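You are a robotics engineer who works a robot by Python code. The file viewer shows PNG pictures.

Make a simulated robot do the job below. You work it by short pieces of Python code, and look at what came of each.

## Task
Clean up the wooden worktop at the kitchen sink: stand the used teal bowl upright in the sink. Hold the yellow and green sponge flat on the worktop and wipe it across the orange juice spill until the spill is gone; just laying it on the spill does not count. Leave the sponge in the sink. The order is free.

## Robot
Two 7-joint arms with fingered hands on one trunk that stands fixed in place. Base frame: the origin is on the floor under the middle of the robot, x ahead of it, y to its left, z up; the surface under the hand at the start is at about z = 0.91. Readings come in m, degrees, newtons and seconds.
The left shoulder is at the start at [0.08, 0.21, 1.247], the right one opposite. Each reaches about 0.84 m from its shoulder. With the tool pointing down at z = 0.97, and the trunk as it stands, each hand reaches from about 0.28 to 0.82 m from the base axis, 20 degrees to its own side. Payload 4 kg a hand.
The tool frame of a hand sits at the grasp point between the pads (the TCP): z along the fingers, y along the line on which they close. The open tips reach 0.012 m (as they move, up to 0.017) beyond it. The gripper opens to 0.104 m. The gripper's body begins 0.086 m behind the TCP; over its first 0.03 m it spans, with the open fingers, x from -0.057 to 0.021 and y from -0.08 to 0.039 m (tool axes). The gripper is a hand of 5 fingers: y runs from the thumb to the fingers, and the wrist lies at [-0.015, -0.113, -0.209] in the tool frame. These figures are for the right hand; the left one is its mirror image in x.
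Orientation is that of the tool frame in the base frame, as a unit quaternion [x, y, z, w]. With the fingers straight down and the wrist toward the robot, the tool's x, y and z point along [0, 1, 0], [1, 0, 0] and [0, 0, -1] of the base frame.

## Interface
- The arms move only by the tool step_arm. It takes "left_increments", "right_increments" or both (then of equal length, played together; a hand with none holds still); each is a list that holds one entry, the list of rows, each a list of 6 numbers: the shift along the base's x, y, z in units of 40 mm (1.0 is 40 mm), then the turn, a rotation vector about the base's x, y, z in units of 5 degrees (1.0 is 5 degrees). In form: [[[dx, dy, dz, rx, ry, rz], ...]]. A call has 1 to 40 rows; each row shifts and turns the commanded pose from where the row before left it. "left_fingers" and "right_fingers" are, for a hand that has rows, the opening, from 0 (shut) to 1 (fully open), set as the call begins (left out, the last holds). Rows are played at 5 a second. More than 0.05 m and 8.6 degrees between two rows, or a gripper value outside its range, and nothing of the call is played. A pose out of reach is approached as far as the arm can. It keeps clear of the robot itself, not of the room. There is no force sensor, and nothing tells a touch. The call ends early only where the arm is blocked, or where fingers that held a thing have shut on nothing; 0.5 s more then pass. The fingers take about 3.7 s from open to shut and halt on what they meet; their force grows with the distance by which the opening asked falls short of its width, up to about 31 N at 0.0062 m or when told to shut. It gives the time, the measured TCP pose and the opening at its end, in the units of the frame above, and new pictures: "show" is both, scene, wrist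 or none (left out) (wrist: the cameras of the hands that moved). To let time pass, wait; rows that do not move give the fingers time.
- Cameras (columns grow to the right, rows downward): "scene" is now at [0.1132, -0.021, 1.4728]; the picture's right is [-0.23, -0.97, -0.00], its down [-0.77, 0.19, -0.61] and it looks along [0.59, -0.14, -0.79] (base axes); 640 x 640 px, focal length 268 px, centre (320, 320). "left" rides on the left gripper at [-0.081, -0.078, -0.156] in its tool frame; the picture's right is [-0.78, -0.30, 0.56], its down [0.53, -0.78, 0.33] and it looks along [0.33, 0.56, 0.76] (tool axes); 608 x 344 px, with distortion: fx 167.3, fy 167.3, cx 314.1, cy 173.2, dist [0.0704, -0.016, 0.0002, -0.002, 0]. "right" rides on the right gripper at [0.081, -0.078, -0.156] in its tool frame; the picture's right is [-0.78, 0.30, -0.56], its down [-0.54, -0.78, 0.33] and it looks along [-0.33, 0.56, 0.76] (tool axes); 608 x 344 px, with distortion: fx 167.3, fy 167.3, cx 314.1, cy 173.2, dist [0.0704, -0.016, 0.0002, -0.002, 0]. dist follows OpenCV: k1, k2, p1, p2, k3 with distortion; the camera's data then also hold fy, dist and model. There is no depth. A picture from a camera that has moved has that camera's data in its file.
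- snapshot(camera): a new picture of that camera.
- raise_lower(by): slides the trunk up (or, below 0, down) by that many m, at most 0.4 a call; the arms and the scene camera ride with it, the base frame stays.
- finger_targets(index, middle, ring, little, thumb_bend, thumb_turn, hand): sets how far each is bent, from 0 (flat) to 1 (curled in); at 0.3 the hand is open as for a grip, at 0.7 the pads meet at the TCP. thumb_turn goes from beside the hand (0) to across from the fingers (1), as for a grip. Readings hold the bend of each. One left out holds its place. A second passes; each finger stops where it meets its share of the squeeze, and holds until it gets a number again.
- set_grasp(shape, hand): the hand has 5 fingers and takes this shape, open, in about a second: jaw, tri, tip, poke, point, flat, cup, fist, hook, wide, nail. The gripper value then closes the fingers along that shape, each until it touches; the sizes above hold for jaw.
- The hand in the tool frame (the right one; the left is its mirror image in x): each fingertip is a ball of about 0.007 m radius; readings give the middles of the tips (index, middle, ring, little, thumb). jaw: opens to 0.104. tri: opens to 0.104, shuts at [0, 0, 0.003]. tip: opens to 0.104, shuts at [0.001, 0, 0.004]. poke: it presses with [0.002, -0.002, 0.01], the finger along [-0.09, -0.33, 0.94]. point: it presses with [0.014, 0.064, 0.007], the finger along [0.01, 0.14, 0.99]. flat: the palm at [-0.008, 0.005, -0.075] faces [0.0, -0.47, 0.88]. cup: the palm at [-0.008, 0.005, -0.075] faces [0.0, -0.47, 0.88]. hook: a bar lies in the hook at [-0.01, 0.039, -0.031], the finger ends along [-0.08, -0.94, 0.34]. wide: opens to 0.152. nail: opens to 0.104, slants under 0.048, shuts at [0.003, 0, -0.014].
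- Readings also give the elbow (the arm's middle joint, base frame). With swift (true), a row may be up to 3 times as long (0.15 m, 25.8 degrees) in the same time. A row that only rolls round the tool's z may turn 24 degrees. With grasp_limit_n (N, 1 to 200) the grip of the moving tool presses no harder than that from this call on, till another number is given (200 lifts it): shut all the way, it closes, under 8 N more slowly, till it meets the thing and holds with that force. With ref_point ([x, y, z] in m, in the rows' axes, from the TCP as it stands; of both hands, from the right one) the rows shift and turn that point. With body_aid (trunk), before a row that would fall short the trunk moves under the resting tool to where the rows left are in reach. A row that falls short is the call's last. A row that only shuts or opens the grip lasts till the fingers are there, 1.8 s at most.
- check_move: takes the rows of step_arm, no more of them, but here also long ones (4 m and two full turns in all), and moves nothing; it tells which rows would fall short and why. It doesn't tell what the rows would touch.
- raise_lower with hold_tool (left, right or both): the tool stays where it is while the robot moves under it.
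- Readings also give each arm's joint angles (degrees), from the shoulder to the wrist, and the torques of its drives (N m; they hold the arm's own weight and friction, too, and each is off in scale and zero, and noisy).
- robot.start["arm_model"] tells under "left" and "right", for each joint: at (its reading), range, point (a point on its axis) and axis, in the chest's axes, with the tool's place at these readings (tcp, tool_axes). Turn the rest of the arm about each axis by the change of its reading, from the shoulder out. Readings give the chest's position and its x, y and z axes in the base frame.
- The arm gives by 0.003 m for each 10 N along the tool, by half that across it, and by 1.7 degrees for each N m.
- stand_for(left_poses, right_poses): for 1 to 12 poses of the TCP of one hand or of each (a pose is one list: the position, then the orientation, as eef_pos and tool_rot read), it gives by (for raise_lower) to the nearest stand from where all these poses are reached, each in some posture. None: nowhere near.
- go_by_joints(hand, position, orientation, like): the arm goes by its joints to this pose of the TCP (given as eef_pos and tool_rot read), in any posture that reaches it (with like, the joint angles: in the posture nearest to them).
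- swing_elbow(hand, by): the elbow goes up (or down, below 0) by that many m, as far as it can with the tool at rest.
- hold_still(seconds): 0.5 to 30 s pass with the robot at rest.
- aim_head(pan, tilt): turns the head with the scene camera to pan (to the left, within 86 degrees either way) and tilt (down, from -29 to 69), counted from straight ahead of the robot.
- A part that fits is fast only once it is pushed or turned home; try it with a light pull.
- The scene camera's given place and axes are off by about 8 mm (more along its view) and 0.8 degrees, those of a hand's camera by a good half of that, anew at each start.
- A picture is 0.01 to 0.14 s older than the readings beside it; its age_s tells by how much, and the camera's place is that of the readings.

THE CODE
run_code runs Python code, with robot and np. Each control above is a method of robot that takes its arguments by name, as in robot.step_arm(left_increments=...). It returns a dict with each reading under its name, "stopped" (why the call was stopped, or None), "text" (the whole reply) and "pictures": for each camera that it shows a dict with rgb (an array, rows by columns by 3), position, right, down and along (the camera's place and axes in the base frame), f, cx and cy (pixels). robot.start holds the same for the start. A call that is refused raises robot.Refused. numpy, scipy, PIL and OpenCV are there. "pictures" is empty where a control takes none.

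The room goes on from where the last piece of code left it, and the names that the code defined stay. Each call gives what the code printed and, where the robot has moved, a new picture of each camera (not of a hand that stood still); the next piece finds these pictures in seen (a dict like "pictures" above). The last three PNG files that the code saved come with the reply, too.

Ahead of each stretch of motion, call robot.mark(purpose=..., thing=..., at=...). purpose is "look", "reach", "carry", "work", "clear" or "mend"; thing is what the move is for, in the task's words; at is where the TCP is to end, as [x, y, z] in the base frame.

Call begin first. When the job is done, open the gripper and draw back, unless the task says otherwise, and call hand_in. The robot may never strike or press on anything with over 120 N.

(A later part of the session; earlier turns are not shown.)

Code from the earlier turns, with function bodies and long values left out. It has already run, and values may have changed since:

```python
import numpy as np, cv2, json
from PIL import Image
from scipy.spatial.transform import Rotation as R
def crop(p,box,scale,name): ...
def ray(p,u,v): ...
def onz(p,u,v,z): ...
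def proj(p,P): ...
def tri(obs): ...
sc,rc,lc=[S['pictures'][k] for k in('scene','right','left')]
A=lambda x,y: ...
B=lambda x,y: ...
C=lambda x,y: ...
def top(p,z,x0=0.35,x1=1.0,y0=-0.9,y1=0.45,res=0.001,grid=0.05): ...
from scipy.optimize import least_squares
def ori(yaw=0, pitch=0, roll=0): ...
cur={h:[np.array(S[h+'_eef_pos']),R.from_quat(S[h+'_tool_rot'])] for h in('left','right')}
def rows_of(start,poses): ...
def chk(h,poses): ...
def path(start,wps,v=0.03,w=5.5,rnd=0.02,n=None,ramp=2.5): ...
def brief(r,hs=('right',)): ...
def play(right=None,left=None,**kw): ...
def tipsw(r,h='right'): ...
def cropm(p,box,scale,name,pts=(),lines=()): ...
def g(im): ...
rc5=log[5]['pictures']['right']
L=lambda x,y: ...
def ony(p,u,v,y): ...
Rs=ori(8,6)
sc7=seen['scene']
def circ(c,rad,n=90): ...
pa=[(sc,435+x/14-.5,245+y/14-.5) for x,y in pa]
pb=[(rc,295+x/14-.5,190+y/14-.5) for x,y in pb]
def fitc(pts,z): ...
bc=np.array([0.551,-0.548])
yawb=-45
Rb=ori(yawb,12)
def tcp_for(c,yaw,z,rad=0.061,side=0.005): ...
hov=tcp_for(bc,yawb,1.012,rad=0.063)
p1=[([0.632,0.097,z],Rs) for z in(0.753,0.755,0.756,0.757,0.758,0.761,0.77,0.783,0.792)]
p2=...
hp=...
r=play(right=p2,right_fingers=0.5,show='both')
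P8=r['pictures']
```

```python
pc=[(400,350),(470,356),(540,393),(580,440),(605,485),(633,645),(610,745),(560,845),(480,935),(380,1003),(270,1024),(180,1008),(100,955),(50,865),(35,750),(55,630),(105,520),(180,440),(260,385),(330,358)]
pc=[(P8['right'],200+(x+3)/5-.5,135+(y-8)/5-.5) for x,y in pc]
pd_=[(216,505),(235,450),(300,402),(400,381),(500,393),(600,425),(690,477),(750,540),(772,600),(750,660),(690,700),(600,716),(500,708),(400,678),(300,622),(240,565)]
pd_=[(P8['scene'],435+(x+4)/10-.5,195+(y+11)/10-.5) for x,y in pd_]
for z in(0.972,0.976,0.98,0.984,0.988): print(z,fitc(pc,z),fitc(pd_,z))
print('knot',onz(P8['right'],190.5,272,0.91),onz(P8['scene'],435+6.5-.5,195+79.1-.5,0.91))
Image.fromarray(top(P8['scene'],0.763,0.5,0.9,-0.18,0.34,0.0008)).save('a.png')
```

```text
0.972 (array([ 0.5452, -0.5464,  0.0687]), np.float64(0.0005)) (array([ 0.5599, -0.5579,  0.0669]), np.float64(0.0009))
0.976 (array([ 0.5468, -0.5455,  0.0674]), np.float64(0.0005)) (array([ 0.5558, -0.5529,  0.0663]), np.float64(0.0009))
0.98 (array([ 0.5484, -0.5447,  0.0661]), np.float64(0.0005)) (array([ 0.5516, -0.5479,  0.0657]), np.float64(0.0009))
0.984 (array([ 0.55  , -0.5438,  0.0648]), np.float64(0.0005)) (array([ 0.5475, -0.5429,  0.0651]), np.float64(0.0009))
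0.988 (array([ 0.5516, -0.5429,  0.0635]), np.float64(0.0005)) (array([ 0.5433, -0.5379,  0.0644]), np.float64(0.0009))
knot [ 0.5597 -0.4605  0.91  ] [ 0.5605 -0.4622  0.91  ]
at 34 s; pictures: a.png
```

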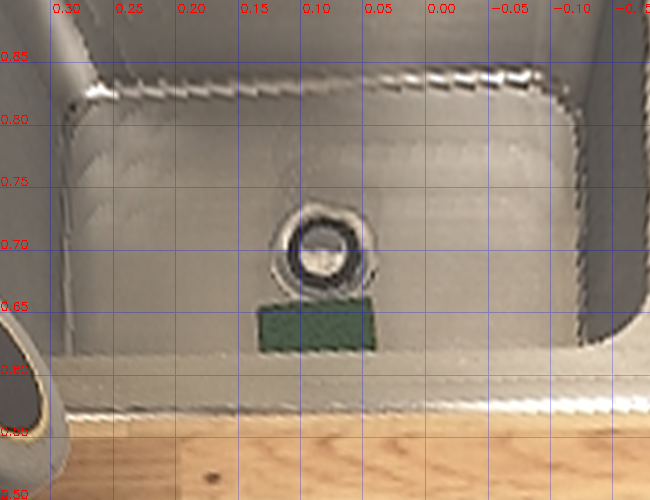

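```python
bc=np.array([0.549,-0.5445])
gp=tcp_for(bc,yawb,0.959,rad=0.0595)-[0.001,0.001,0]
robot.mark(purpose='reach',thing='teal bowl',at=[float(v) for v in gp])
r=play(right=path(cur['right'],[(gp,Rb)],v=0.016,ramp=1.5),right_fingers=0.3)
assert not r['stopped']
r=play(right=[tuple(cur['right'])],right_fingers=0.0,grasp_limit_n=30,show='both')
P9=r['pictures'];r9=r
cropm(P9['right'],(180,135,400,344),5,'a.png',tipsw(r),[circ([*bc,0.982],0.0655)])
cropm(P9['scene'],(435,195,535,295),10,'b.png',tipsw(r),[circ([*bc,0.982],0.0655)])
```

```text
t 35.0 stopped None chest [0.0024, -0.0007, 1.1777]
  right eef_pos [0.5962, -0.5842, 0.9598]
  right tool_rot [0.919, 0.38, -0.042, -0.097]
  right finger_gap 0.0298
  right bend [0.59, 0.58, 0.58, 0.58, 0.58, 1.0]
  right fingertips [[0.0054, 0.0226, 0.0043], [-0.0106, 0.0232, 0.0042], [-0.0273, 0.0235, -0.0003], [-0.0416, 0.0264, -0.0122], [-0.0003, -0.0213, 0.0024]]
  right joint angles [49.1, 80.8, -50.6, 32.9, 42.0, -78.5, 21.3]
  right joint torques [-0.13, 16.99, 2.95, 3.98, -0.12, 0.5, 0.02]
  right elbow [0.262, -0.4414, 1.1173]
  cmd [ 0.5936 -0.584   0.959 ] rot err [-0.0468  0.2348 -0.0496]
t 36.9 stopped None chest [0.0023, -0.0009, 1.1777]
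  right eef_pos [0.596, -0.5844, 0.9598]
  right tool_rot [0.919, 0.38, -0.042, -0.096]
  right finger_gap 0.0
  right bend [0.7, 0.71, 0.72, 0.72, 0.68, 1.0]
  right fingertips [[0.0082, 0.0036, 0.0039], [-0.0119, 0.0045, 0.0045], [-0.0267, 0.0, -0.0002], [-0.0437, 0.0016, -0.0118], [0.0009, -0.0078, 0.0012]]
  right joint angles [49.2, 80.8, -50.6, 33.0, 42.0, -78.5, 21.3]
  right joint torques [-0.51, 16.83, 3.09, 3.82, 0.06, 0.6, -0.03]
  right elbow [0.2612, -0.4431, 1.1194]
  cmd [ 0.5936 -0.584   0.959 ] rot err [-0.1521  0.1912 -0.045 ]
at 37 s; pictures: scene, right, a.png, b.png
```

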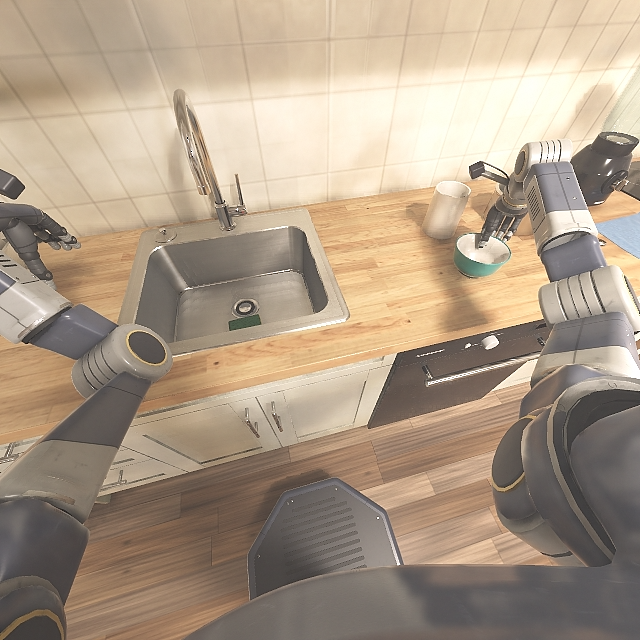

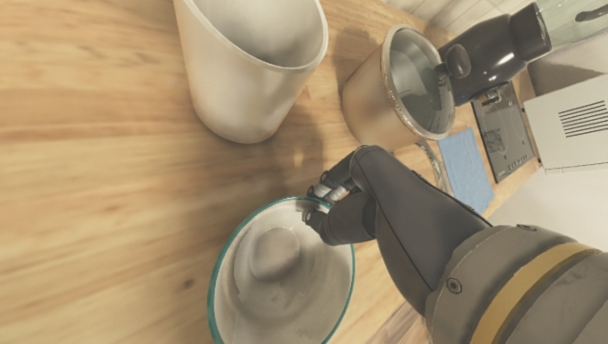

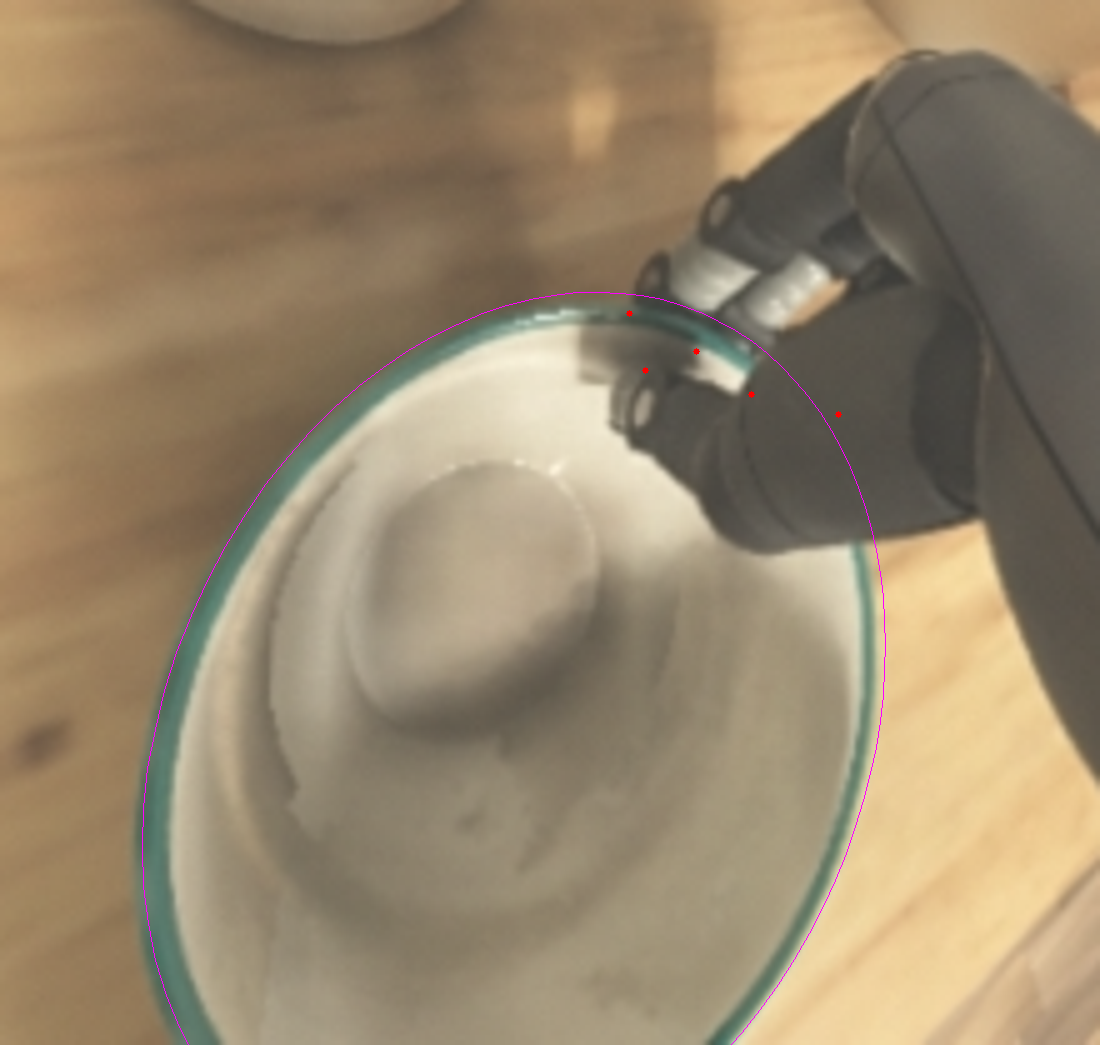

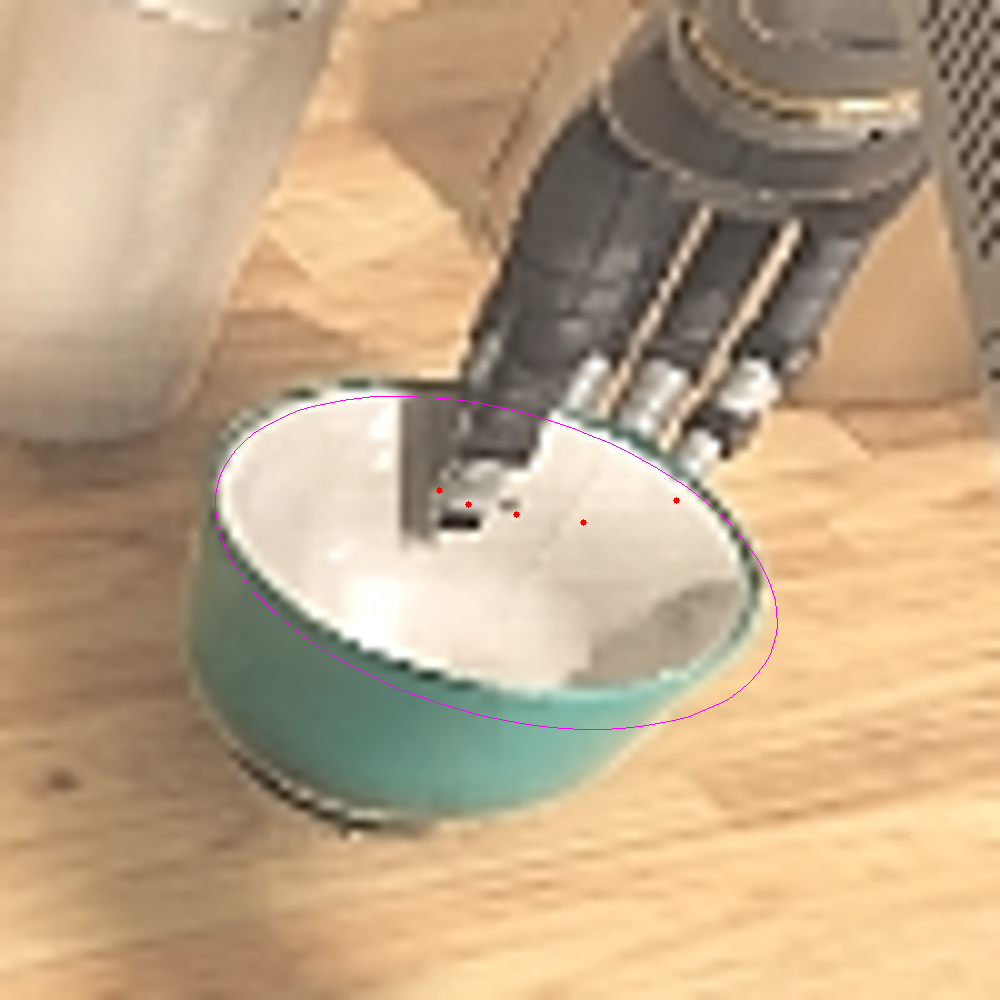

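```python
sinkc=np.array([0.617,-0.042]);yaws=8
robot.mark(purpose='carry',thing='teal bowl',at=[float(v) for v in tcp_for(sinkc,yaws,0.783)])
r=play(right=path(cur['right'],[(gp+[-0.004,0.005,0.035],Rb)],v=0.012,ramp=2),show='both')
P10=r['pictures'];r10=r
dl=np.array(r['right_eef_pos'])-r9['right_eef_pos']
cropm(P10['right'],(180,135,400,344),5,'a.png',tipsw(r),[circ([*bc,0.982]+dl,0.0655)])
cropm(P10['scene'],(435,195,535,295),10,'b.png',tipsw(r),[circ([*bc,0.982]+dl,0.0655)])
```

```text
t 38.3 stopped None chest [0.0026, -0.0011, 1.1777]
  right eef_pos [0.5904, -0.5787, 0.995]
  right tool_rot [0.919, 0.379, -0.041, -0.095]
  right finger_gap 0.0
  right bend [0.7, 0.71, 0.72, 0.72, 0.68, 1.0]
  right fingertips [[0.0056, 0.005, 0.0053], [-0.0123, 0.0026, 0.0033], [-0.0269, -0.002, -0.0011], [-0.0437, 0.0016, -0.0118], [0.0016, -0.0095, 0.0027]]
  right joint angles [50.0, 83.2, -49.4, 36.1, 42.1, -83.1, 22.1]
  right joint torques [-0.46, 18.21, 3.15, 3.56, -0.04, 0.71, -0.03]
  right elbow [0.2626, -0.4453, 1.1276]
  cmd [ 0.5896 -0.579   0.994 ] rot err [-0.2184  0.0534 -0.1568]
at 38 s; pictures: scene, right, a.png, b.png
```

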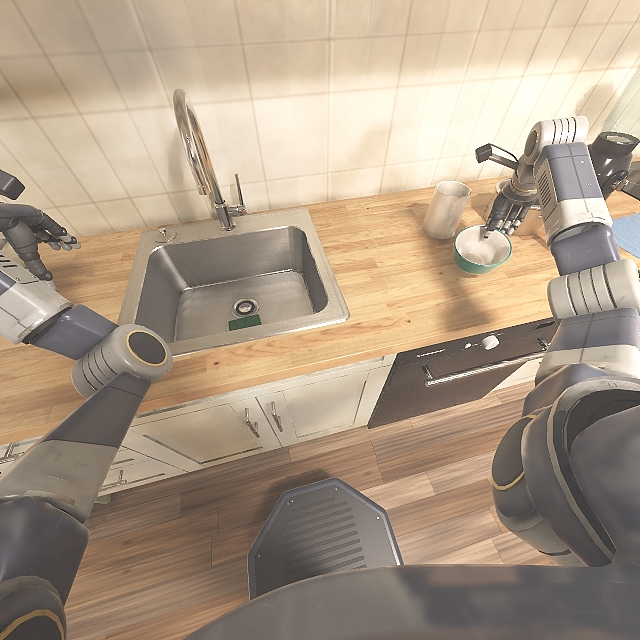

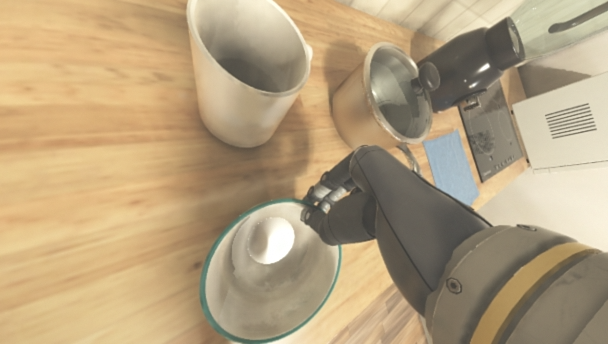

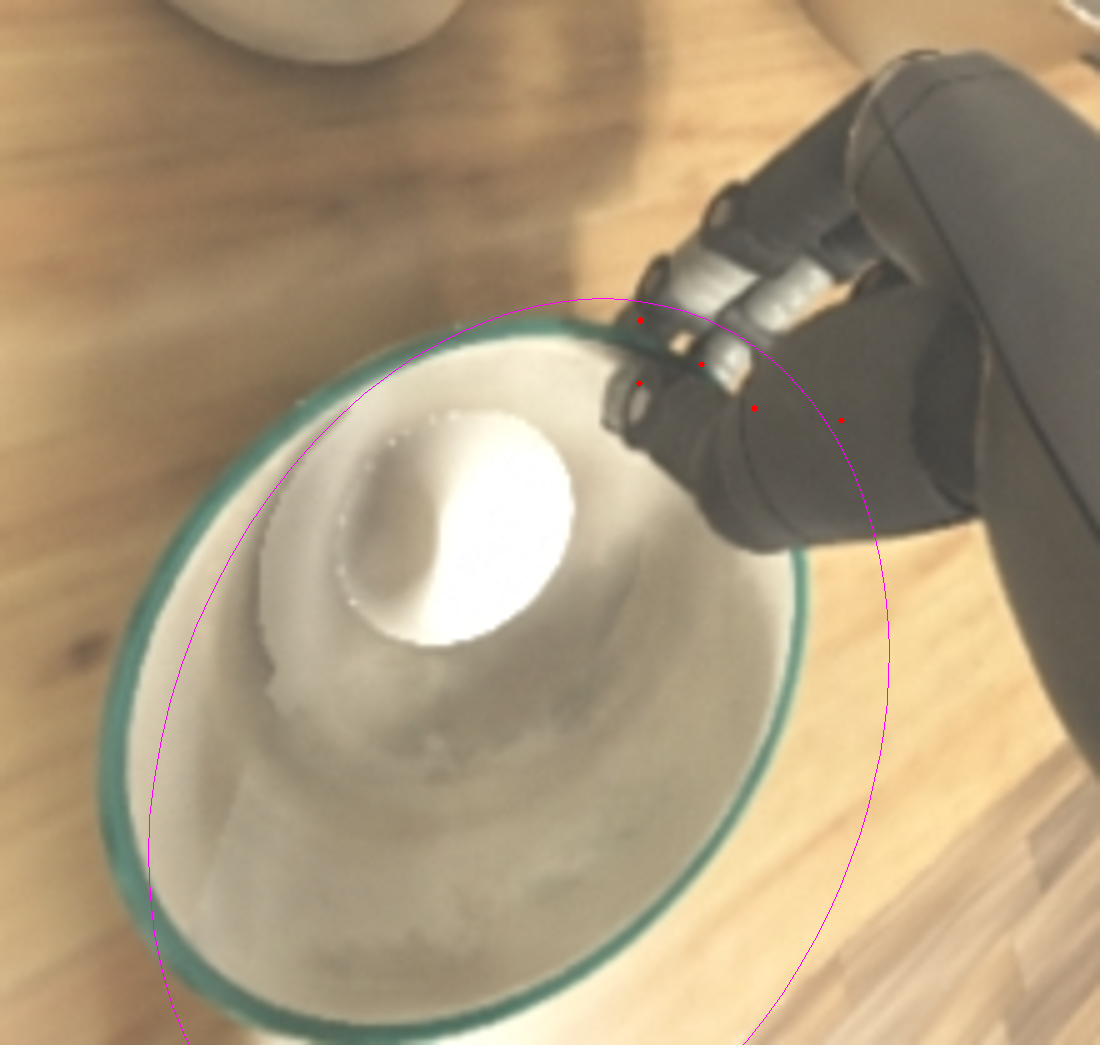

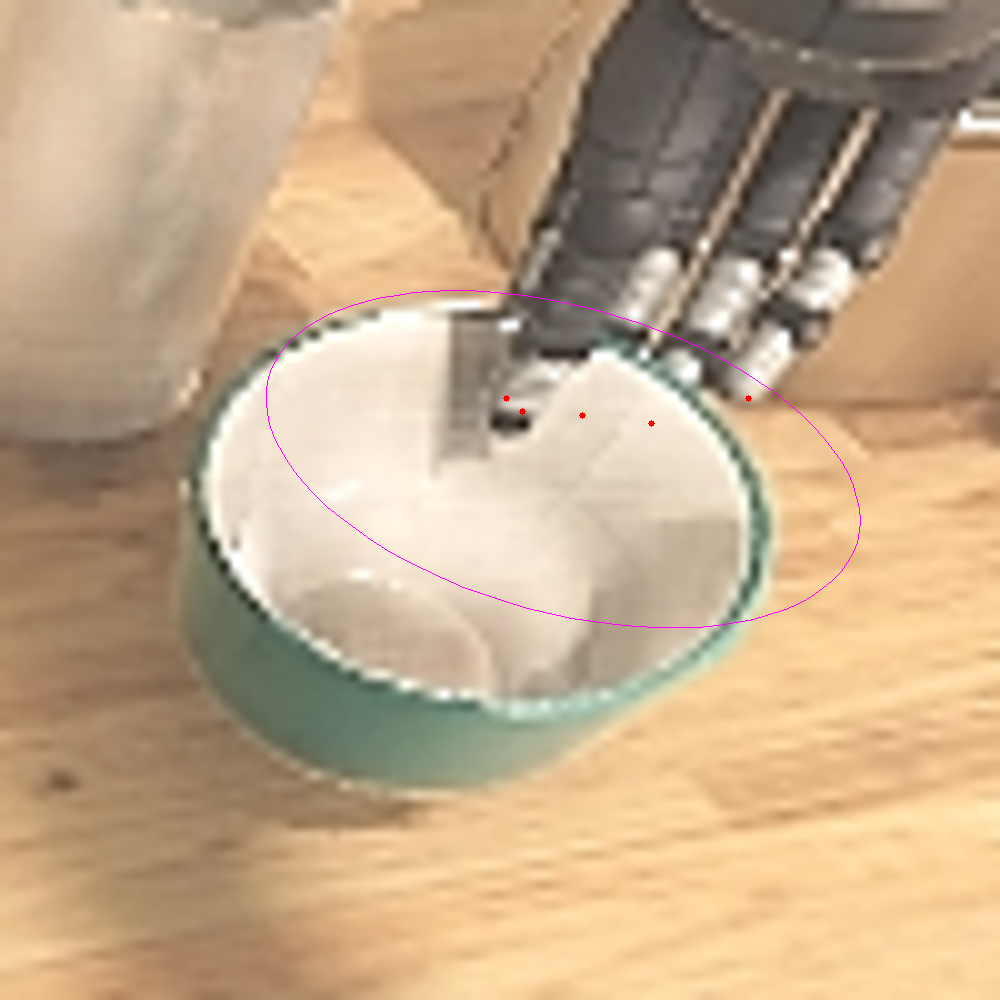

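```python
import time
def tealpts(p,box=(180,180,375,344)):
    im=p['rgb'].astype(float);s=(im[...,1]-im[...,0])/(im[...,1]+im[...,0]+1)
    m=np.zeros(s.shape,bool);m[box[1]:box[3],box[0]:box[2]]=True
    v,u=np.nonzero((s>0.09)&m&(im[...,1]>70));return u,v
def fitrim(p,c0,rad=0.0635,box=(180,180,375,344)):
    u,v=tealpts(p,box);D=np.array([ray(p,a,b)[1] for a,b in zip(u,v)]);o=p['position']
    def f(x):
        n=np.array([x[3],x[4],1.]);n/=np.linalg.norm(n);t=((x[:3]-o)@n)/(D@n)
        return (np.linalg.norm(o+D*t[:,None]-x[:3],axis=1)-rad)/t*0.15
    s=least_squares(f,[*c0,0,0],loss='cauchy',f_scale=0.002);x=s.x;n=np.array([x[3],x[4],1.]);n/=np.linalg.norm(n)
    return x[:3],n,len(u),np.median(np.abs(s.fun)).round(4)
def bowlstate(p,r):
    T=np.array(r['right_eef_pos']);Q=R.from_quat(r['right_tool_rot'])
    c,n,k,e=fitrim(p,T+Q.apply([-0.003,-0.064,-0.003]))
    ct=Q.inv().apply(c-T);nt=Q.inv().apply(n)
    print('c',c,'n',n,'tilt',np.degrees(np.arccos(n[2])).round(1),'tool c',ct,'tool n',nt,'depth of tips',((ct-[0,-0.002,0.003])@nt).round(4),k,e)
    return c,n,ct,nt
print(fitrim(P8['right'],[*bc,0.98]))
bowlstate(P9['right'],r9);bowlstate(P10['right'],r10);bowlstate(seen['right'],r10)
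time.sleep(0.6)
s_=robot.snapshot(camera='right');print(s_.get('time_s'));c,n,ct,nt=bowlstate(s_['pictures']['right'],r10)
```

```text
(array([ 0.5468, -0.5438,  0.9796]), array([ 0.007 , -0.0139,  0.9999]), 700, np.float64(0.0004))
c [ 0.5476 -0.5435  0.9804] n [ 0.0053 -0.0087  0.9999] tilt 0.6 tool c [-0.0054 -0.0661 -0.007 ] tool n [-0.0067 -0.1987 -0.98  ] depth of tips 0.0225 787 0.0005
c [ 0.5438 -0.5308  0.9941] n [-0.1575  0.1459  0.9767] tilt 12.4 tool c [ 0.0007 -0.0652  0.0146] tool n [-0.0121 -0.411  -0.9115] depth of tips 0.0154 899 0.0004
c [ 0.5438 -0.5308  0.9941] n [-0.1574  0.1456  0.9767] tilt 12.4 tool c [ 0.0007 -0.0652  0.0146] tool n [-0.0122 -0.4108 -0.9117] depth of tips 0.0154 913 0.0004
None
c [ 0.5438 -0.5308  0.9941] n [-0.157   0.1456  0.9768] tilt 12.4 tool c [ 0.0007 -0.0652  0.0147] tool n [-0.0119 -0.4104 -0.9118] depth of tips 0.0153 909 0.0004
at 38 s; pictures: none, as the robot has not moved
```

```python
def pose_c(c,yaw,pitch,z):
    q=ori(yaw,pitch);o=q.apply(ct);return (np.array([c[0]-o[0],c[1]-o[1],z]),q)
pA=path(cur['right'],[pose_c([0.545,-0.50],-43,13,1.012)+(0.02,),pose_c([0.583,-0.27],-13,18,1.012)],v=0.028,w=4,rnd=0.015,ramp=3)
for p,q in pA:
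    W=p+q.apply(hp);w=p+q.apply([-0.015,-0.113,-0.209])
    print(p,p+q.apply(ct),'cup',(np.linalg.norm(W[:-2,:2]-[0.738,-0.55],axis=1).min()-0.047).round(3),'reach',np.linalg.norm(w-[0.0805,-0.21,1.178]).round(3))
rest=[pose_c([0.605,-0.045],8,18,1.0),pose_c([0.605,-0.045],8,18,0.85),pose_c([0.605,-0.045],8,18,0.80),pose_c([0.605,-0.045],8,18,0.787)]
for p,q in rest:print(p,np.linalg.norm(p+q.apply([-0.015,-0.113,-0.209])-[0.0805,-0.21,1.178]))
chk('right',pA+rest)
```

```text
[ 0.5899 -0.5762  0.9955] [ 0.543  -0.5286  0.9948] cup 0.053 reach 0.561
[ 0.5909 -0.5679  1.0001] [ 0.5436 -0.5207  0.9997] cup 0.046 reach 0.558
[ 0.5927 -0.5535  1.0071] [ 0.5446 -0.5071  1.0072] cup 0.036 reach 0.554
[ 0.5964 -0.5321  1.0115] [ 0.5467 -0.4874  1.0122] cup 0.024 reach 0.548
[ 0.6016 -0.5066  1.012 ] [ 0.5497 -0.4645  1.0133] cup 0.018 reach 0.542
[ 0.607  -0.4806  1.012 ] [ 0.553  -0.4412  1.0138] cup 0.025 reach 0.536
[ 0.6125 -0.4545  1.012 ] [ 0.5565 -0.4181  1.0144] cup 0.035 reach 0.532
[ 0.6179 -0.4285  1.012 ] [ 0.5601 -0.3951  1.015 ] cup 0.042 reach 0.529
[ 0.6233 -0.4025  1.012 ] [ 0.5639 -0.3721  1.0156] cup 0.048 reach 0.527
[ 0.6287 -0.3765  1.012 ] [ 0.5678 -0.3493  1.0162] cup 0.062 reach 0.526
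[ 0.6342 -0.3505  1.012 ] [ 0.572  -0.3265  1.0168] cup 0.082 reach 0.526
[ 0.6396 -0.3245  1.012 ] [ 0.5763 -0.3038  1.0174] cup 0.106 reach 0.528
[ 0.6441 -0.3029  1.012 ] [ 0.58   -0.285   1.0178] cup 0.128 reach 0.53
[ 0.6468 -0.2899  1.012 ] [ 0.5822 -0.2737  1.0181] cup 0.141 reach 0.532
[ 0.6477 -0.2857  1.012 ] [ 0.583  -0.27    1.0182] cup 0.146 reach 0.533
[ 0.671  -0.0364  1.    ] 0.5736208052295237
[ 0.671  -0.0364  0.85  ] 0.5786483461577941
[ 0.671  -0.0364  0.8   ] 0.5888675023162211
[ 0.671  -0.0364  0.787 ] 0.5921874722122407
every row is in reach
right fingertips at the last pose, as now bent (base frame): [[0.674, -0.03, 0.782], [0.675, -0.048, 0.784], [0.674, -0.063, 0.79], [0.683, -0.078, 0.799], [0.662, -0.036, 0.789]]
at 38 s; pictures: scene
```

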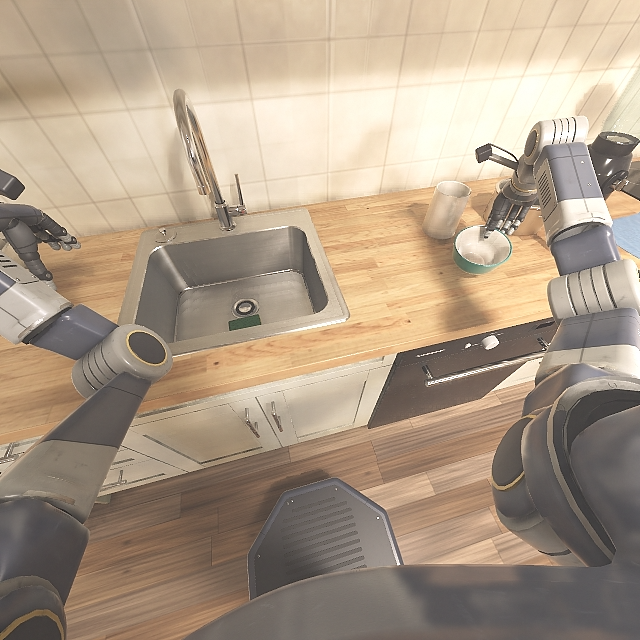

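```python
pA=path(cur['right'],[pose_c([0.538,-0.49],-43,13,1.012)+(0.022,),pose_c([0.543,-0.42],-34,15,1.012),pose_c([0.58,-0.27],-14,18,1.012)],v=0.028,w=4,rnd=0.02,ramp=3)
r=play(right=pA,show='both');r11=r;P11=r['pictures']
c,n,ct,nt=bowlstate(P11['right'],r)
cropm(P11['right'],(180,135,400,344),5,'a.png',tipsw(r))
```

```text
t 42.3 stopped None chest [0.0043, -0.0001, 1.1767]
  right eef_pos [0.645, -0.2855, 1.012]
  right tool_rot [0.779, 0.607, -0.097, -0.123]
  right finger_gap 0.0
  right bend [0.7, 0.71, 0.72, 0.72, 0.68, 1.0]
  right fingertips [[0.0062, 0.004, 0.0043], [-0.0104, 0.0038, 0.0028], [-0.0283, -0.001, -0.0003], [-0.0437, 0.0016, -0.0118], [0.0008, -0.0087, 0.0016]]
  right joint angles [28.4, 81.8, -51.2, 50.7, 48.3, -95.5, 24.5]
  right joint torques [-0.2, 16.31, 4.29, 3.52, -0.03, 0.43, 0.06]
  right elbow [0.3343, -0.3627, 1.1227]
  cmd [ 0.6444 -0.2868  1.012 ] rot err [-0.094   0.0502 -0.1319]
c [ 0.5791 -0.2713  1.016 ] n [-0.1479 -0.0405  0.9882] tilt 8.8 tool c [-0.0023 -0.0653  0.0171] tool n [-0.0771 -0.4327 -0.8982] depth of tips 0.0149 940 0.0006
at 42 s; pictures: scene, right, a.png
```

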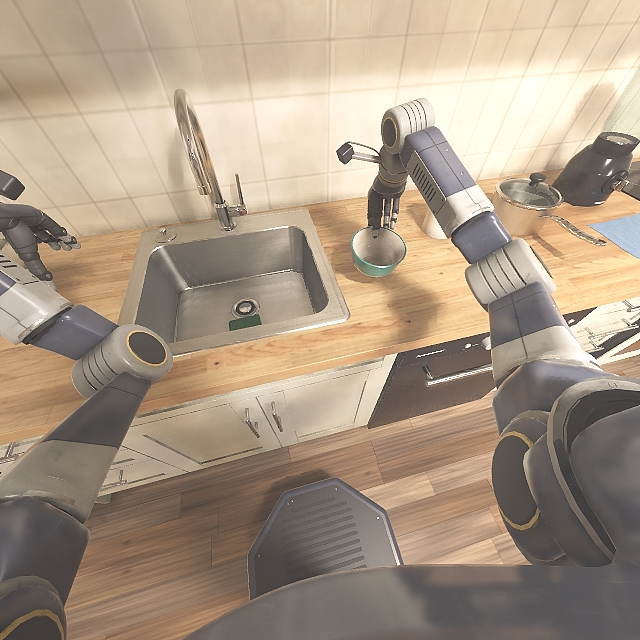

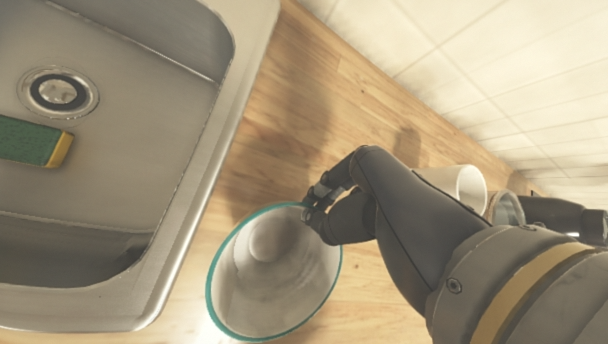

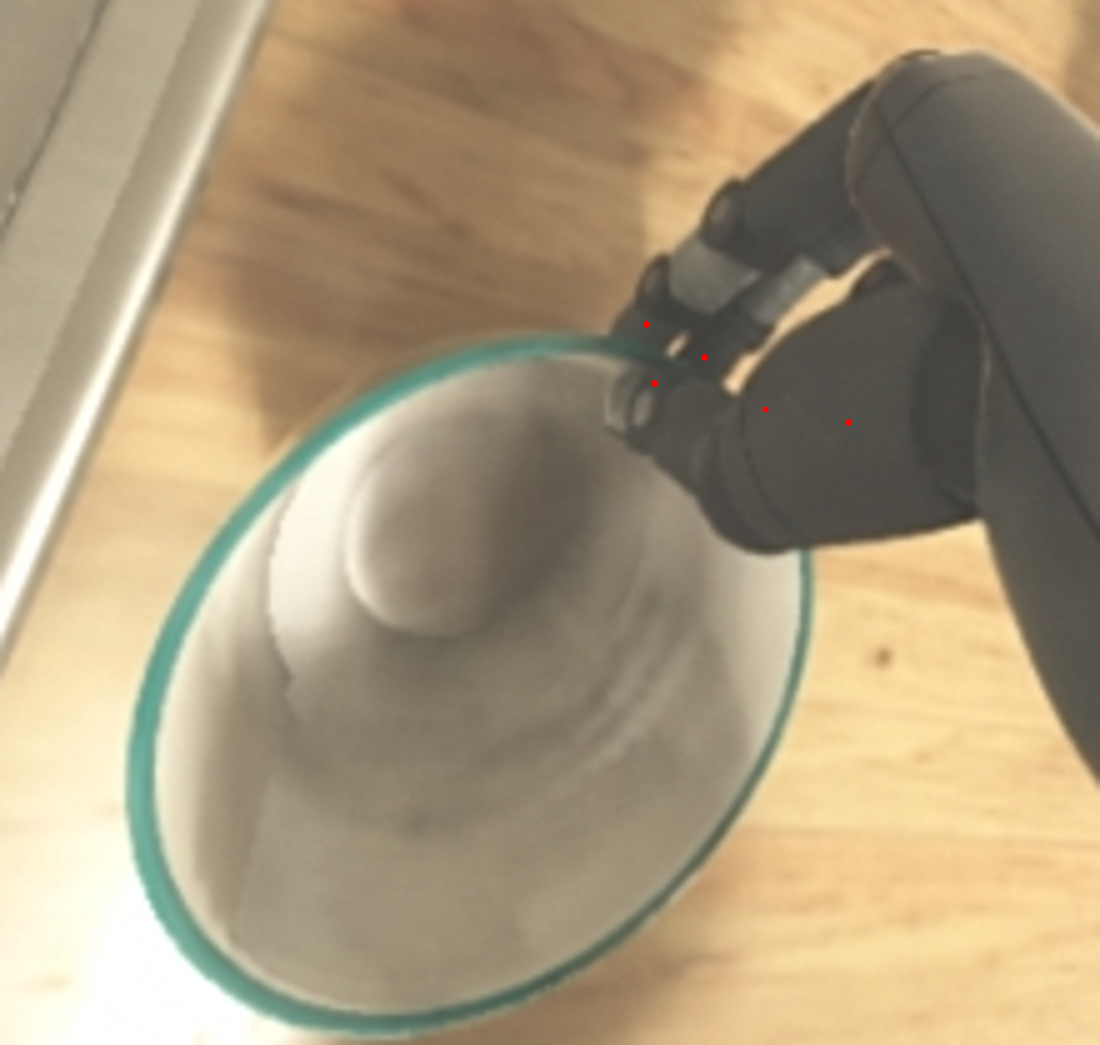

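```python
sk=[0.603,-0.046]
fin=pose_c(sk,6,18,0.793)
pB=path(cur['right'],[pose_c([0.601,-0.075],3,18,1.01),pose_c(sk,6,18,0.96),pose_c(sk,6,18,0.825)+(0.024,),fin+(0.008,)],v=0.028,w=4,rnd=0.025,ramp=3)
for p,q in pB:
    cc=p+q.apply(ct);print(p,cc,'bottom',(cc[2]-0.075).round(3))
ck=robot.check_move(right_increments=[rows_of(cur['right'],pB)])['text'];print(ck)
assert ck.startswith('every row')
assert all((p+q.apply(ct))[2]-0.075>0.928 or (p+q.apply(ct))[1]>-0.085 for p,q in pB)
robot.mark(purpose='carry',thing='teal bowl',at=[float(v) for v in fin[0]])
r=play(right=pB,show='both');r12=r;P12=r['pictures']
c,n,ct2,nt2=bowlstate(P12['right'],r)
cropm(P12['right'],(180,135,400,344),5,'a.png',tipsw(r))
l=robot.snapshot(camera='left')['pictures']['left']
cropm(l,(420,60,600,220),6,'b.png')
```

```text
[ 0.6449 -0.2821  1.012 ] [ 0.5789 -0.2685  1.0159] bottom 0.941
[ 0.6464 -0.2684  1.0118] [ 0.5801 -0.256   1.0158] bottom 0.941
[ 0.6489 -0.2456  1.0116] [ 0.5823 -0.2353  1.0156] bottom 0.941
[ 0.6519 -0.2184  1.0114] [ 0.5849 -0.2105  1.0153] bottom 0.94
[ 0.6548 -0.1911  1.0111] [ 0.5876 -0.1858  1.0151] bottom 0.94
[ 0.6578 -0.1639  1.0109] [ 0.5905 -0.161   1.0148] bottom 0.94
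[ 0.6608 -0.1367  1.0106] [ 0.5934 -0.1363  1.0145] bottom 0.94
[ 0.6637 -0.1096  1.0099] [ 0.5963 -0.1118  1.0138] bottom 0.939
[ 0.6663 -0.0843  1.0062] [ 0.5991 -0.0888  1.0101] bottom 0.935
[ 0.6682 -0.0635  0.9943] [ 0.6011 -0.07    0.9983] bottom 0.923
[ 0.6691 -0.0485  0.9746] [ 0.6022 -0.0566  0.9785] bottom 0.903
[ 0.6696 -0.0399  0.9517] [ 0.6028 -0.0489  0.9557] bottom 0.881
[ 0.6697 -0.0371  0.9284] [ 0.603  -0.0464  0.9323] bottom 0.857
[ 0.6697 -0.0367  0.9049] [ 0.603  -0.046   0.9088] bottom 0.834
[ 0.6697 -0.0367  0.8814] [ 0.603  -0.046   0.8854] bottom 0.81
[ 0.6697 -0.0367  0.8583] [ 0.603  -0.046   0.8622] bottom 0.787
[ 0.6697 -0.0367  0.8375] [ 0.603  -0.046   0.8415] bottom 0.766
[ 0.6697 -0.0367  0.8225] [ 0.603  -0.046   0.8264] bottom 0.751
[ 0.6697 -0.0367  0.8127] [ 0.603  -0.046   0.8166] bottom 0.742
[ 0.6697 -0.0367  0.8047] [ 0.603  -0.046   0.8086] bottom 0.734
[ 0.6697 -0.0367  0.7982] [ 0.603  -0.046   0.8021] bottom 0.727
[ 0.6697 -0.0367  0.7943] [ 0.603  -0.046   0.7982] bottom 0.723
[ 0.6697 -0.0367  0.793 ] [ 0.603  -0.046   0.7969] bottom 0.722
every row is in reach
right fingertips at the last pose, as now bent (base frame): [[0.673, -0.03, 0.789], [0.675, -0.047, 0.79], [0.673, -0.065, 0.794], [0.681, -0.079, 0.805], [0.661, -0.037, 0.795]]
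t 47.2 stopped None chest [0.0042, 0.0014, 1.1766]
  right eef_pos [0.6715, -0.0342, 0.7962]
  right tool_rot [0.661, 0.734, -0.117, -0.104]
  right finger_gap 0.0
  right bend [0.7, 0.71, 0.72, 0.72, 0.68, 1.0]
  right fingertips [[0.0062, 0.004, 0.0043], [-0.0109, 0.0031, 0.0031], [-0.0269, -0.0014, 0.0002], [-0.0437, 0.0016, -0.0118], [0.0006, -0.009, 0.0019]]
  right joint angles [-8.4, 70.4, -54.8, 17.8, 44.9, -62.9, 19.0]
  right joint torques [-0.3, 14.06, 1.79, 2.16, -0.05, -0.09, -0.12]
  right elbow [0.3587, -0.1873, 1.0676]
  cmd [ 0.6697 -0.0367  0.793 ] rot err [-0.1151 -0.0017  0.0092]
c [ 0.6076 -0.0437  0.8099] n [0.0035 0.0084 1.    ] tilt 0.5 tool c [-0.0028 -0.0656  0.007 ] tool n [ 0.006  -0.305  -0.9523] depth of tips 0.0156 767 0.0007
at 47 s; pictures: scene, right, a.png, b.png
```

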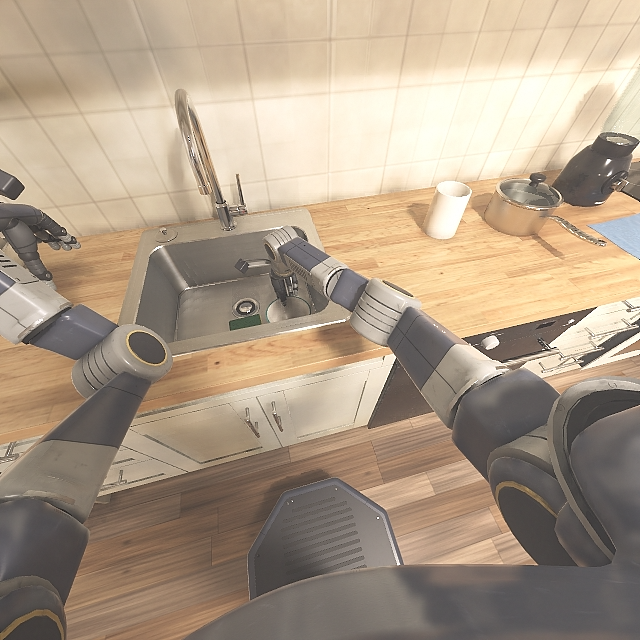

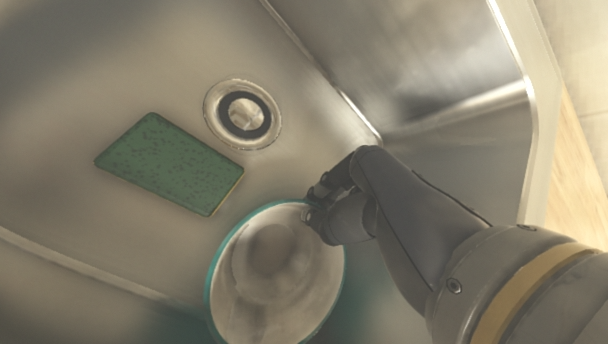

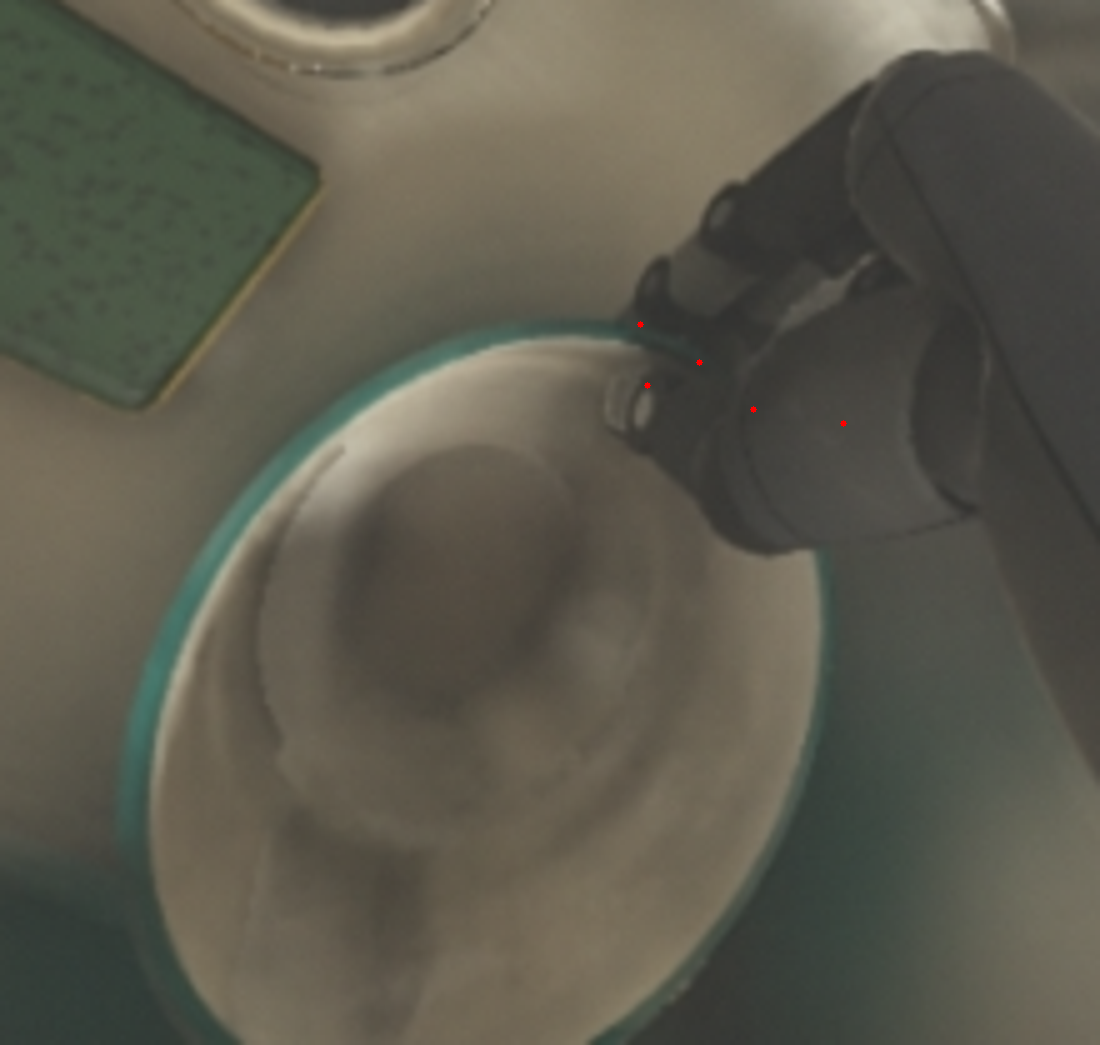

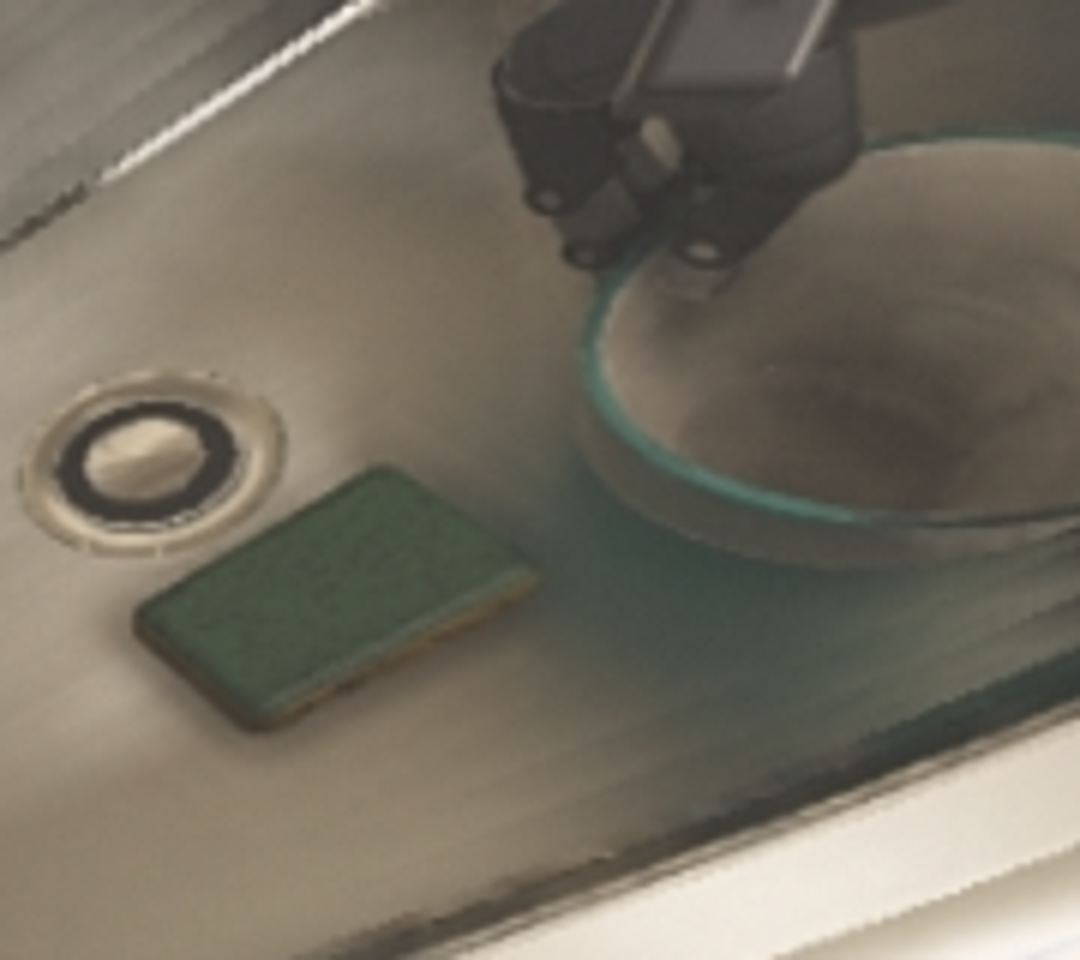

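```python
robot.mark(purpose='clear',thing='teal bowl',at=[0.57,-0.15,1.05])
r=play(right=[tuple(cur['right'])],right_fingers=0.35)
assert not r['stopped'] and r['right_finger_gap']>0.025
p0=cur['right'][0]
pC=path(cur['right'],[(p0+[0,0,0.06],ori(6,17),0.025),([0.645,-0.055,0.96],ori(4,11)),([0.57,-0.15,1.05],ori(0,0))],v=0.035,rnd=0.02)
r=play(right=pC,right_fingers=1.0,show='both');P13=r['pictures']
l=robot.snapshot(camera='left')['pictures']['left']
cropm(l,(420,60,608,220),5,'b.png')
cropm(P13['right'],(100,30,400,300),4,'a.png',lines=[circ(c,0.0635)])
Image.fromarray(np.vstack([top(p,0.91,0.4,0.95,-0.95,-0.15,0.001,grid=0) for p in(sc,P12['scene'])])).save('c.png')
```

```text
t 49.2 stopped None chest [0.0046, 0.0011, 1.1765]
  right eef_pos [0.6712, -0.0346, 0.7936]
  right tool_rot [0.661, 0.734, -0.118, -0.105]
  right finger_gap 0.0368
  right bend [0.56, 0.56, 0.56, 0.56, 0.56, 1.0]
  right fingertips [[0.0062, 0.0257, 0.0047], [-0.0113, 0.025, 0.0033], [-0.0268, 0.0259, -0.0004], [-0.0428, 0.0263, -0.0122], [0.0, -0.0274, 0.0035]]
  right joint angles [-8.3, 70.2, -54.8, 17.7, 44.9, -62.8, 18.9]
  right joint torques [-0.22, 16.21, 1.67, 3.93, -0.05, 0.45, 0.04]
  right elbow [0.3586, -0.1881, 1.0627]
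  cmd [ 0.6697 -0.0367  0.793 ] rot err [-0.1235  0.1581  0.0079]
t 52.9 stopped None chest [0.0032, -0.0004, 1.1777]
  right eef_pos [0.5707, -0.1504, 1.0502]
  right tool_rot [0.708, 0.706, 0.001, 0.0]
  right finger_gap 0.0959
  right bend [0.31, 0.3, 0.3, 0.32, 0.34, 0.97]
  right fingertips [[0.0066, 0.0588, 0.0028], [-0.0108, 0.0598, 0.0041], [-0.0281, 0.0585, 0.0009], [-0.0429, 0.0559, -0.0174], [-0.0009, -0.0603, 0.0012]]
  right joint angles [29.9, 73.9, -54.1, 92.8, 43.3, -99.0, 40.7]
  right joint torques [-0.55, 11.99, 4.5, 1.72, -0.48, 0.81, 0.05]
  right elbow [0.3181, -0.3642, 1.085]
  cmd [ 0.57 -0.15  1.05] rot err [ 0.081  -0.081  -0.1621]
at 54 s; pictures: scene, right, b.png, a.png, c.png
```

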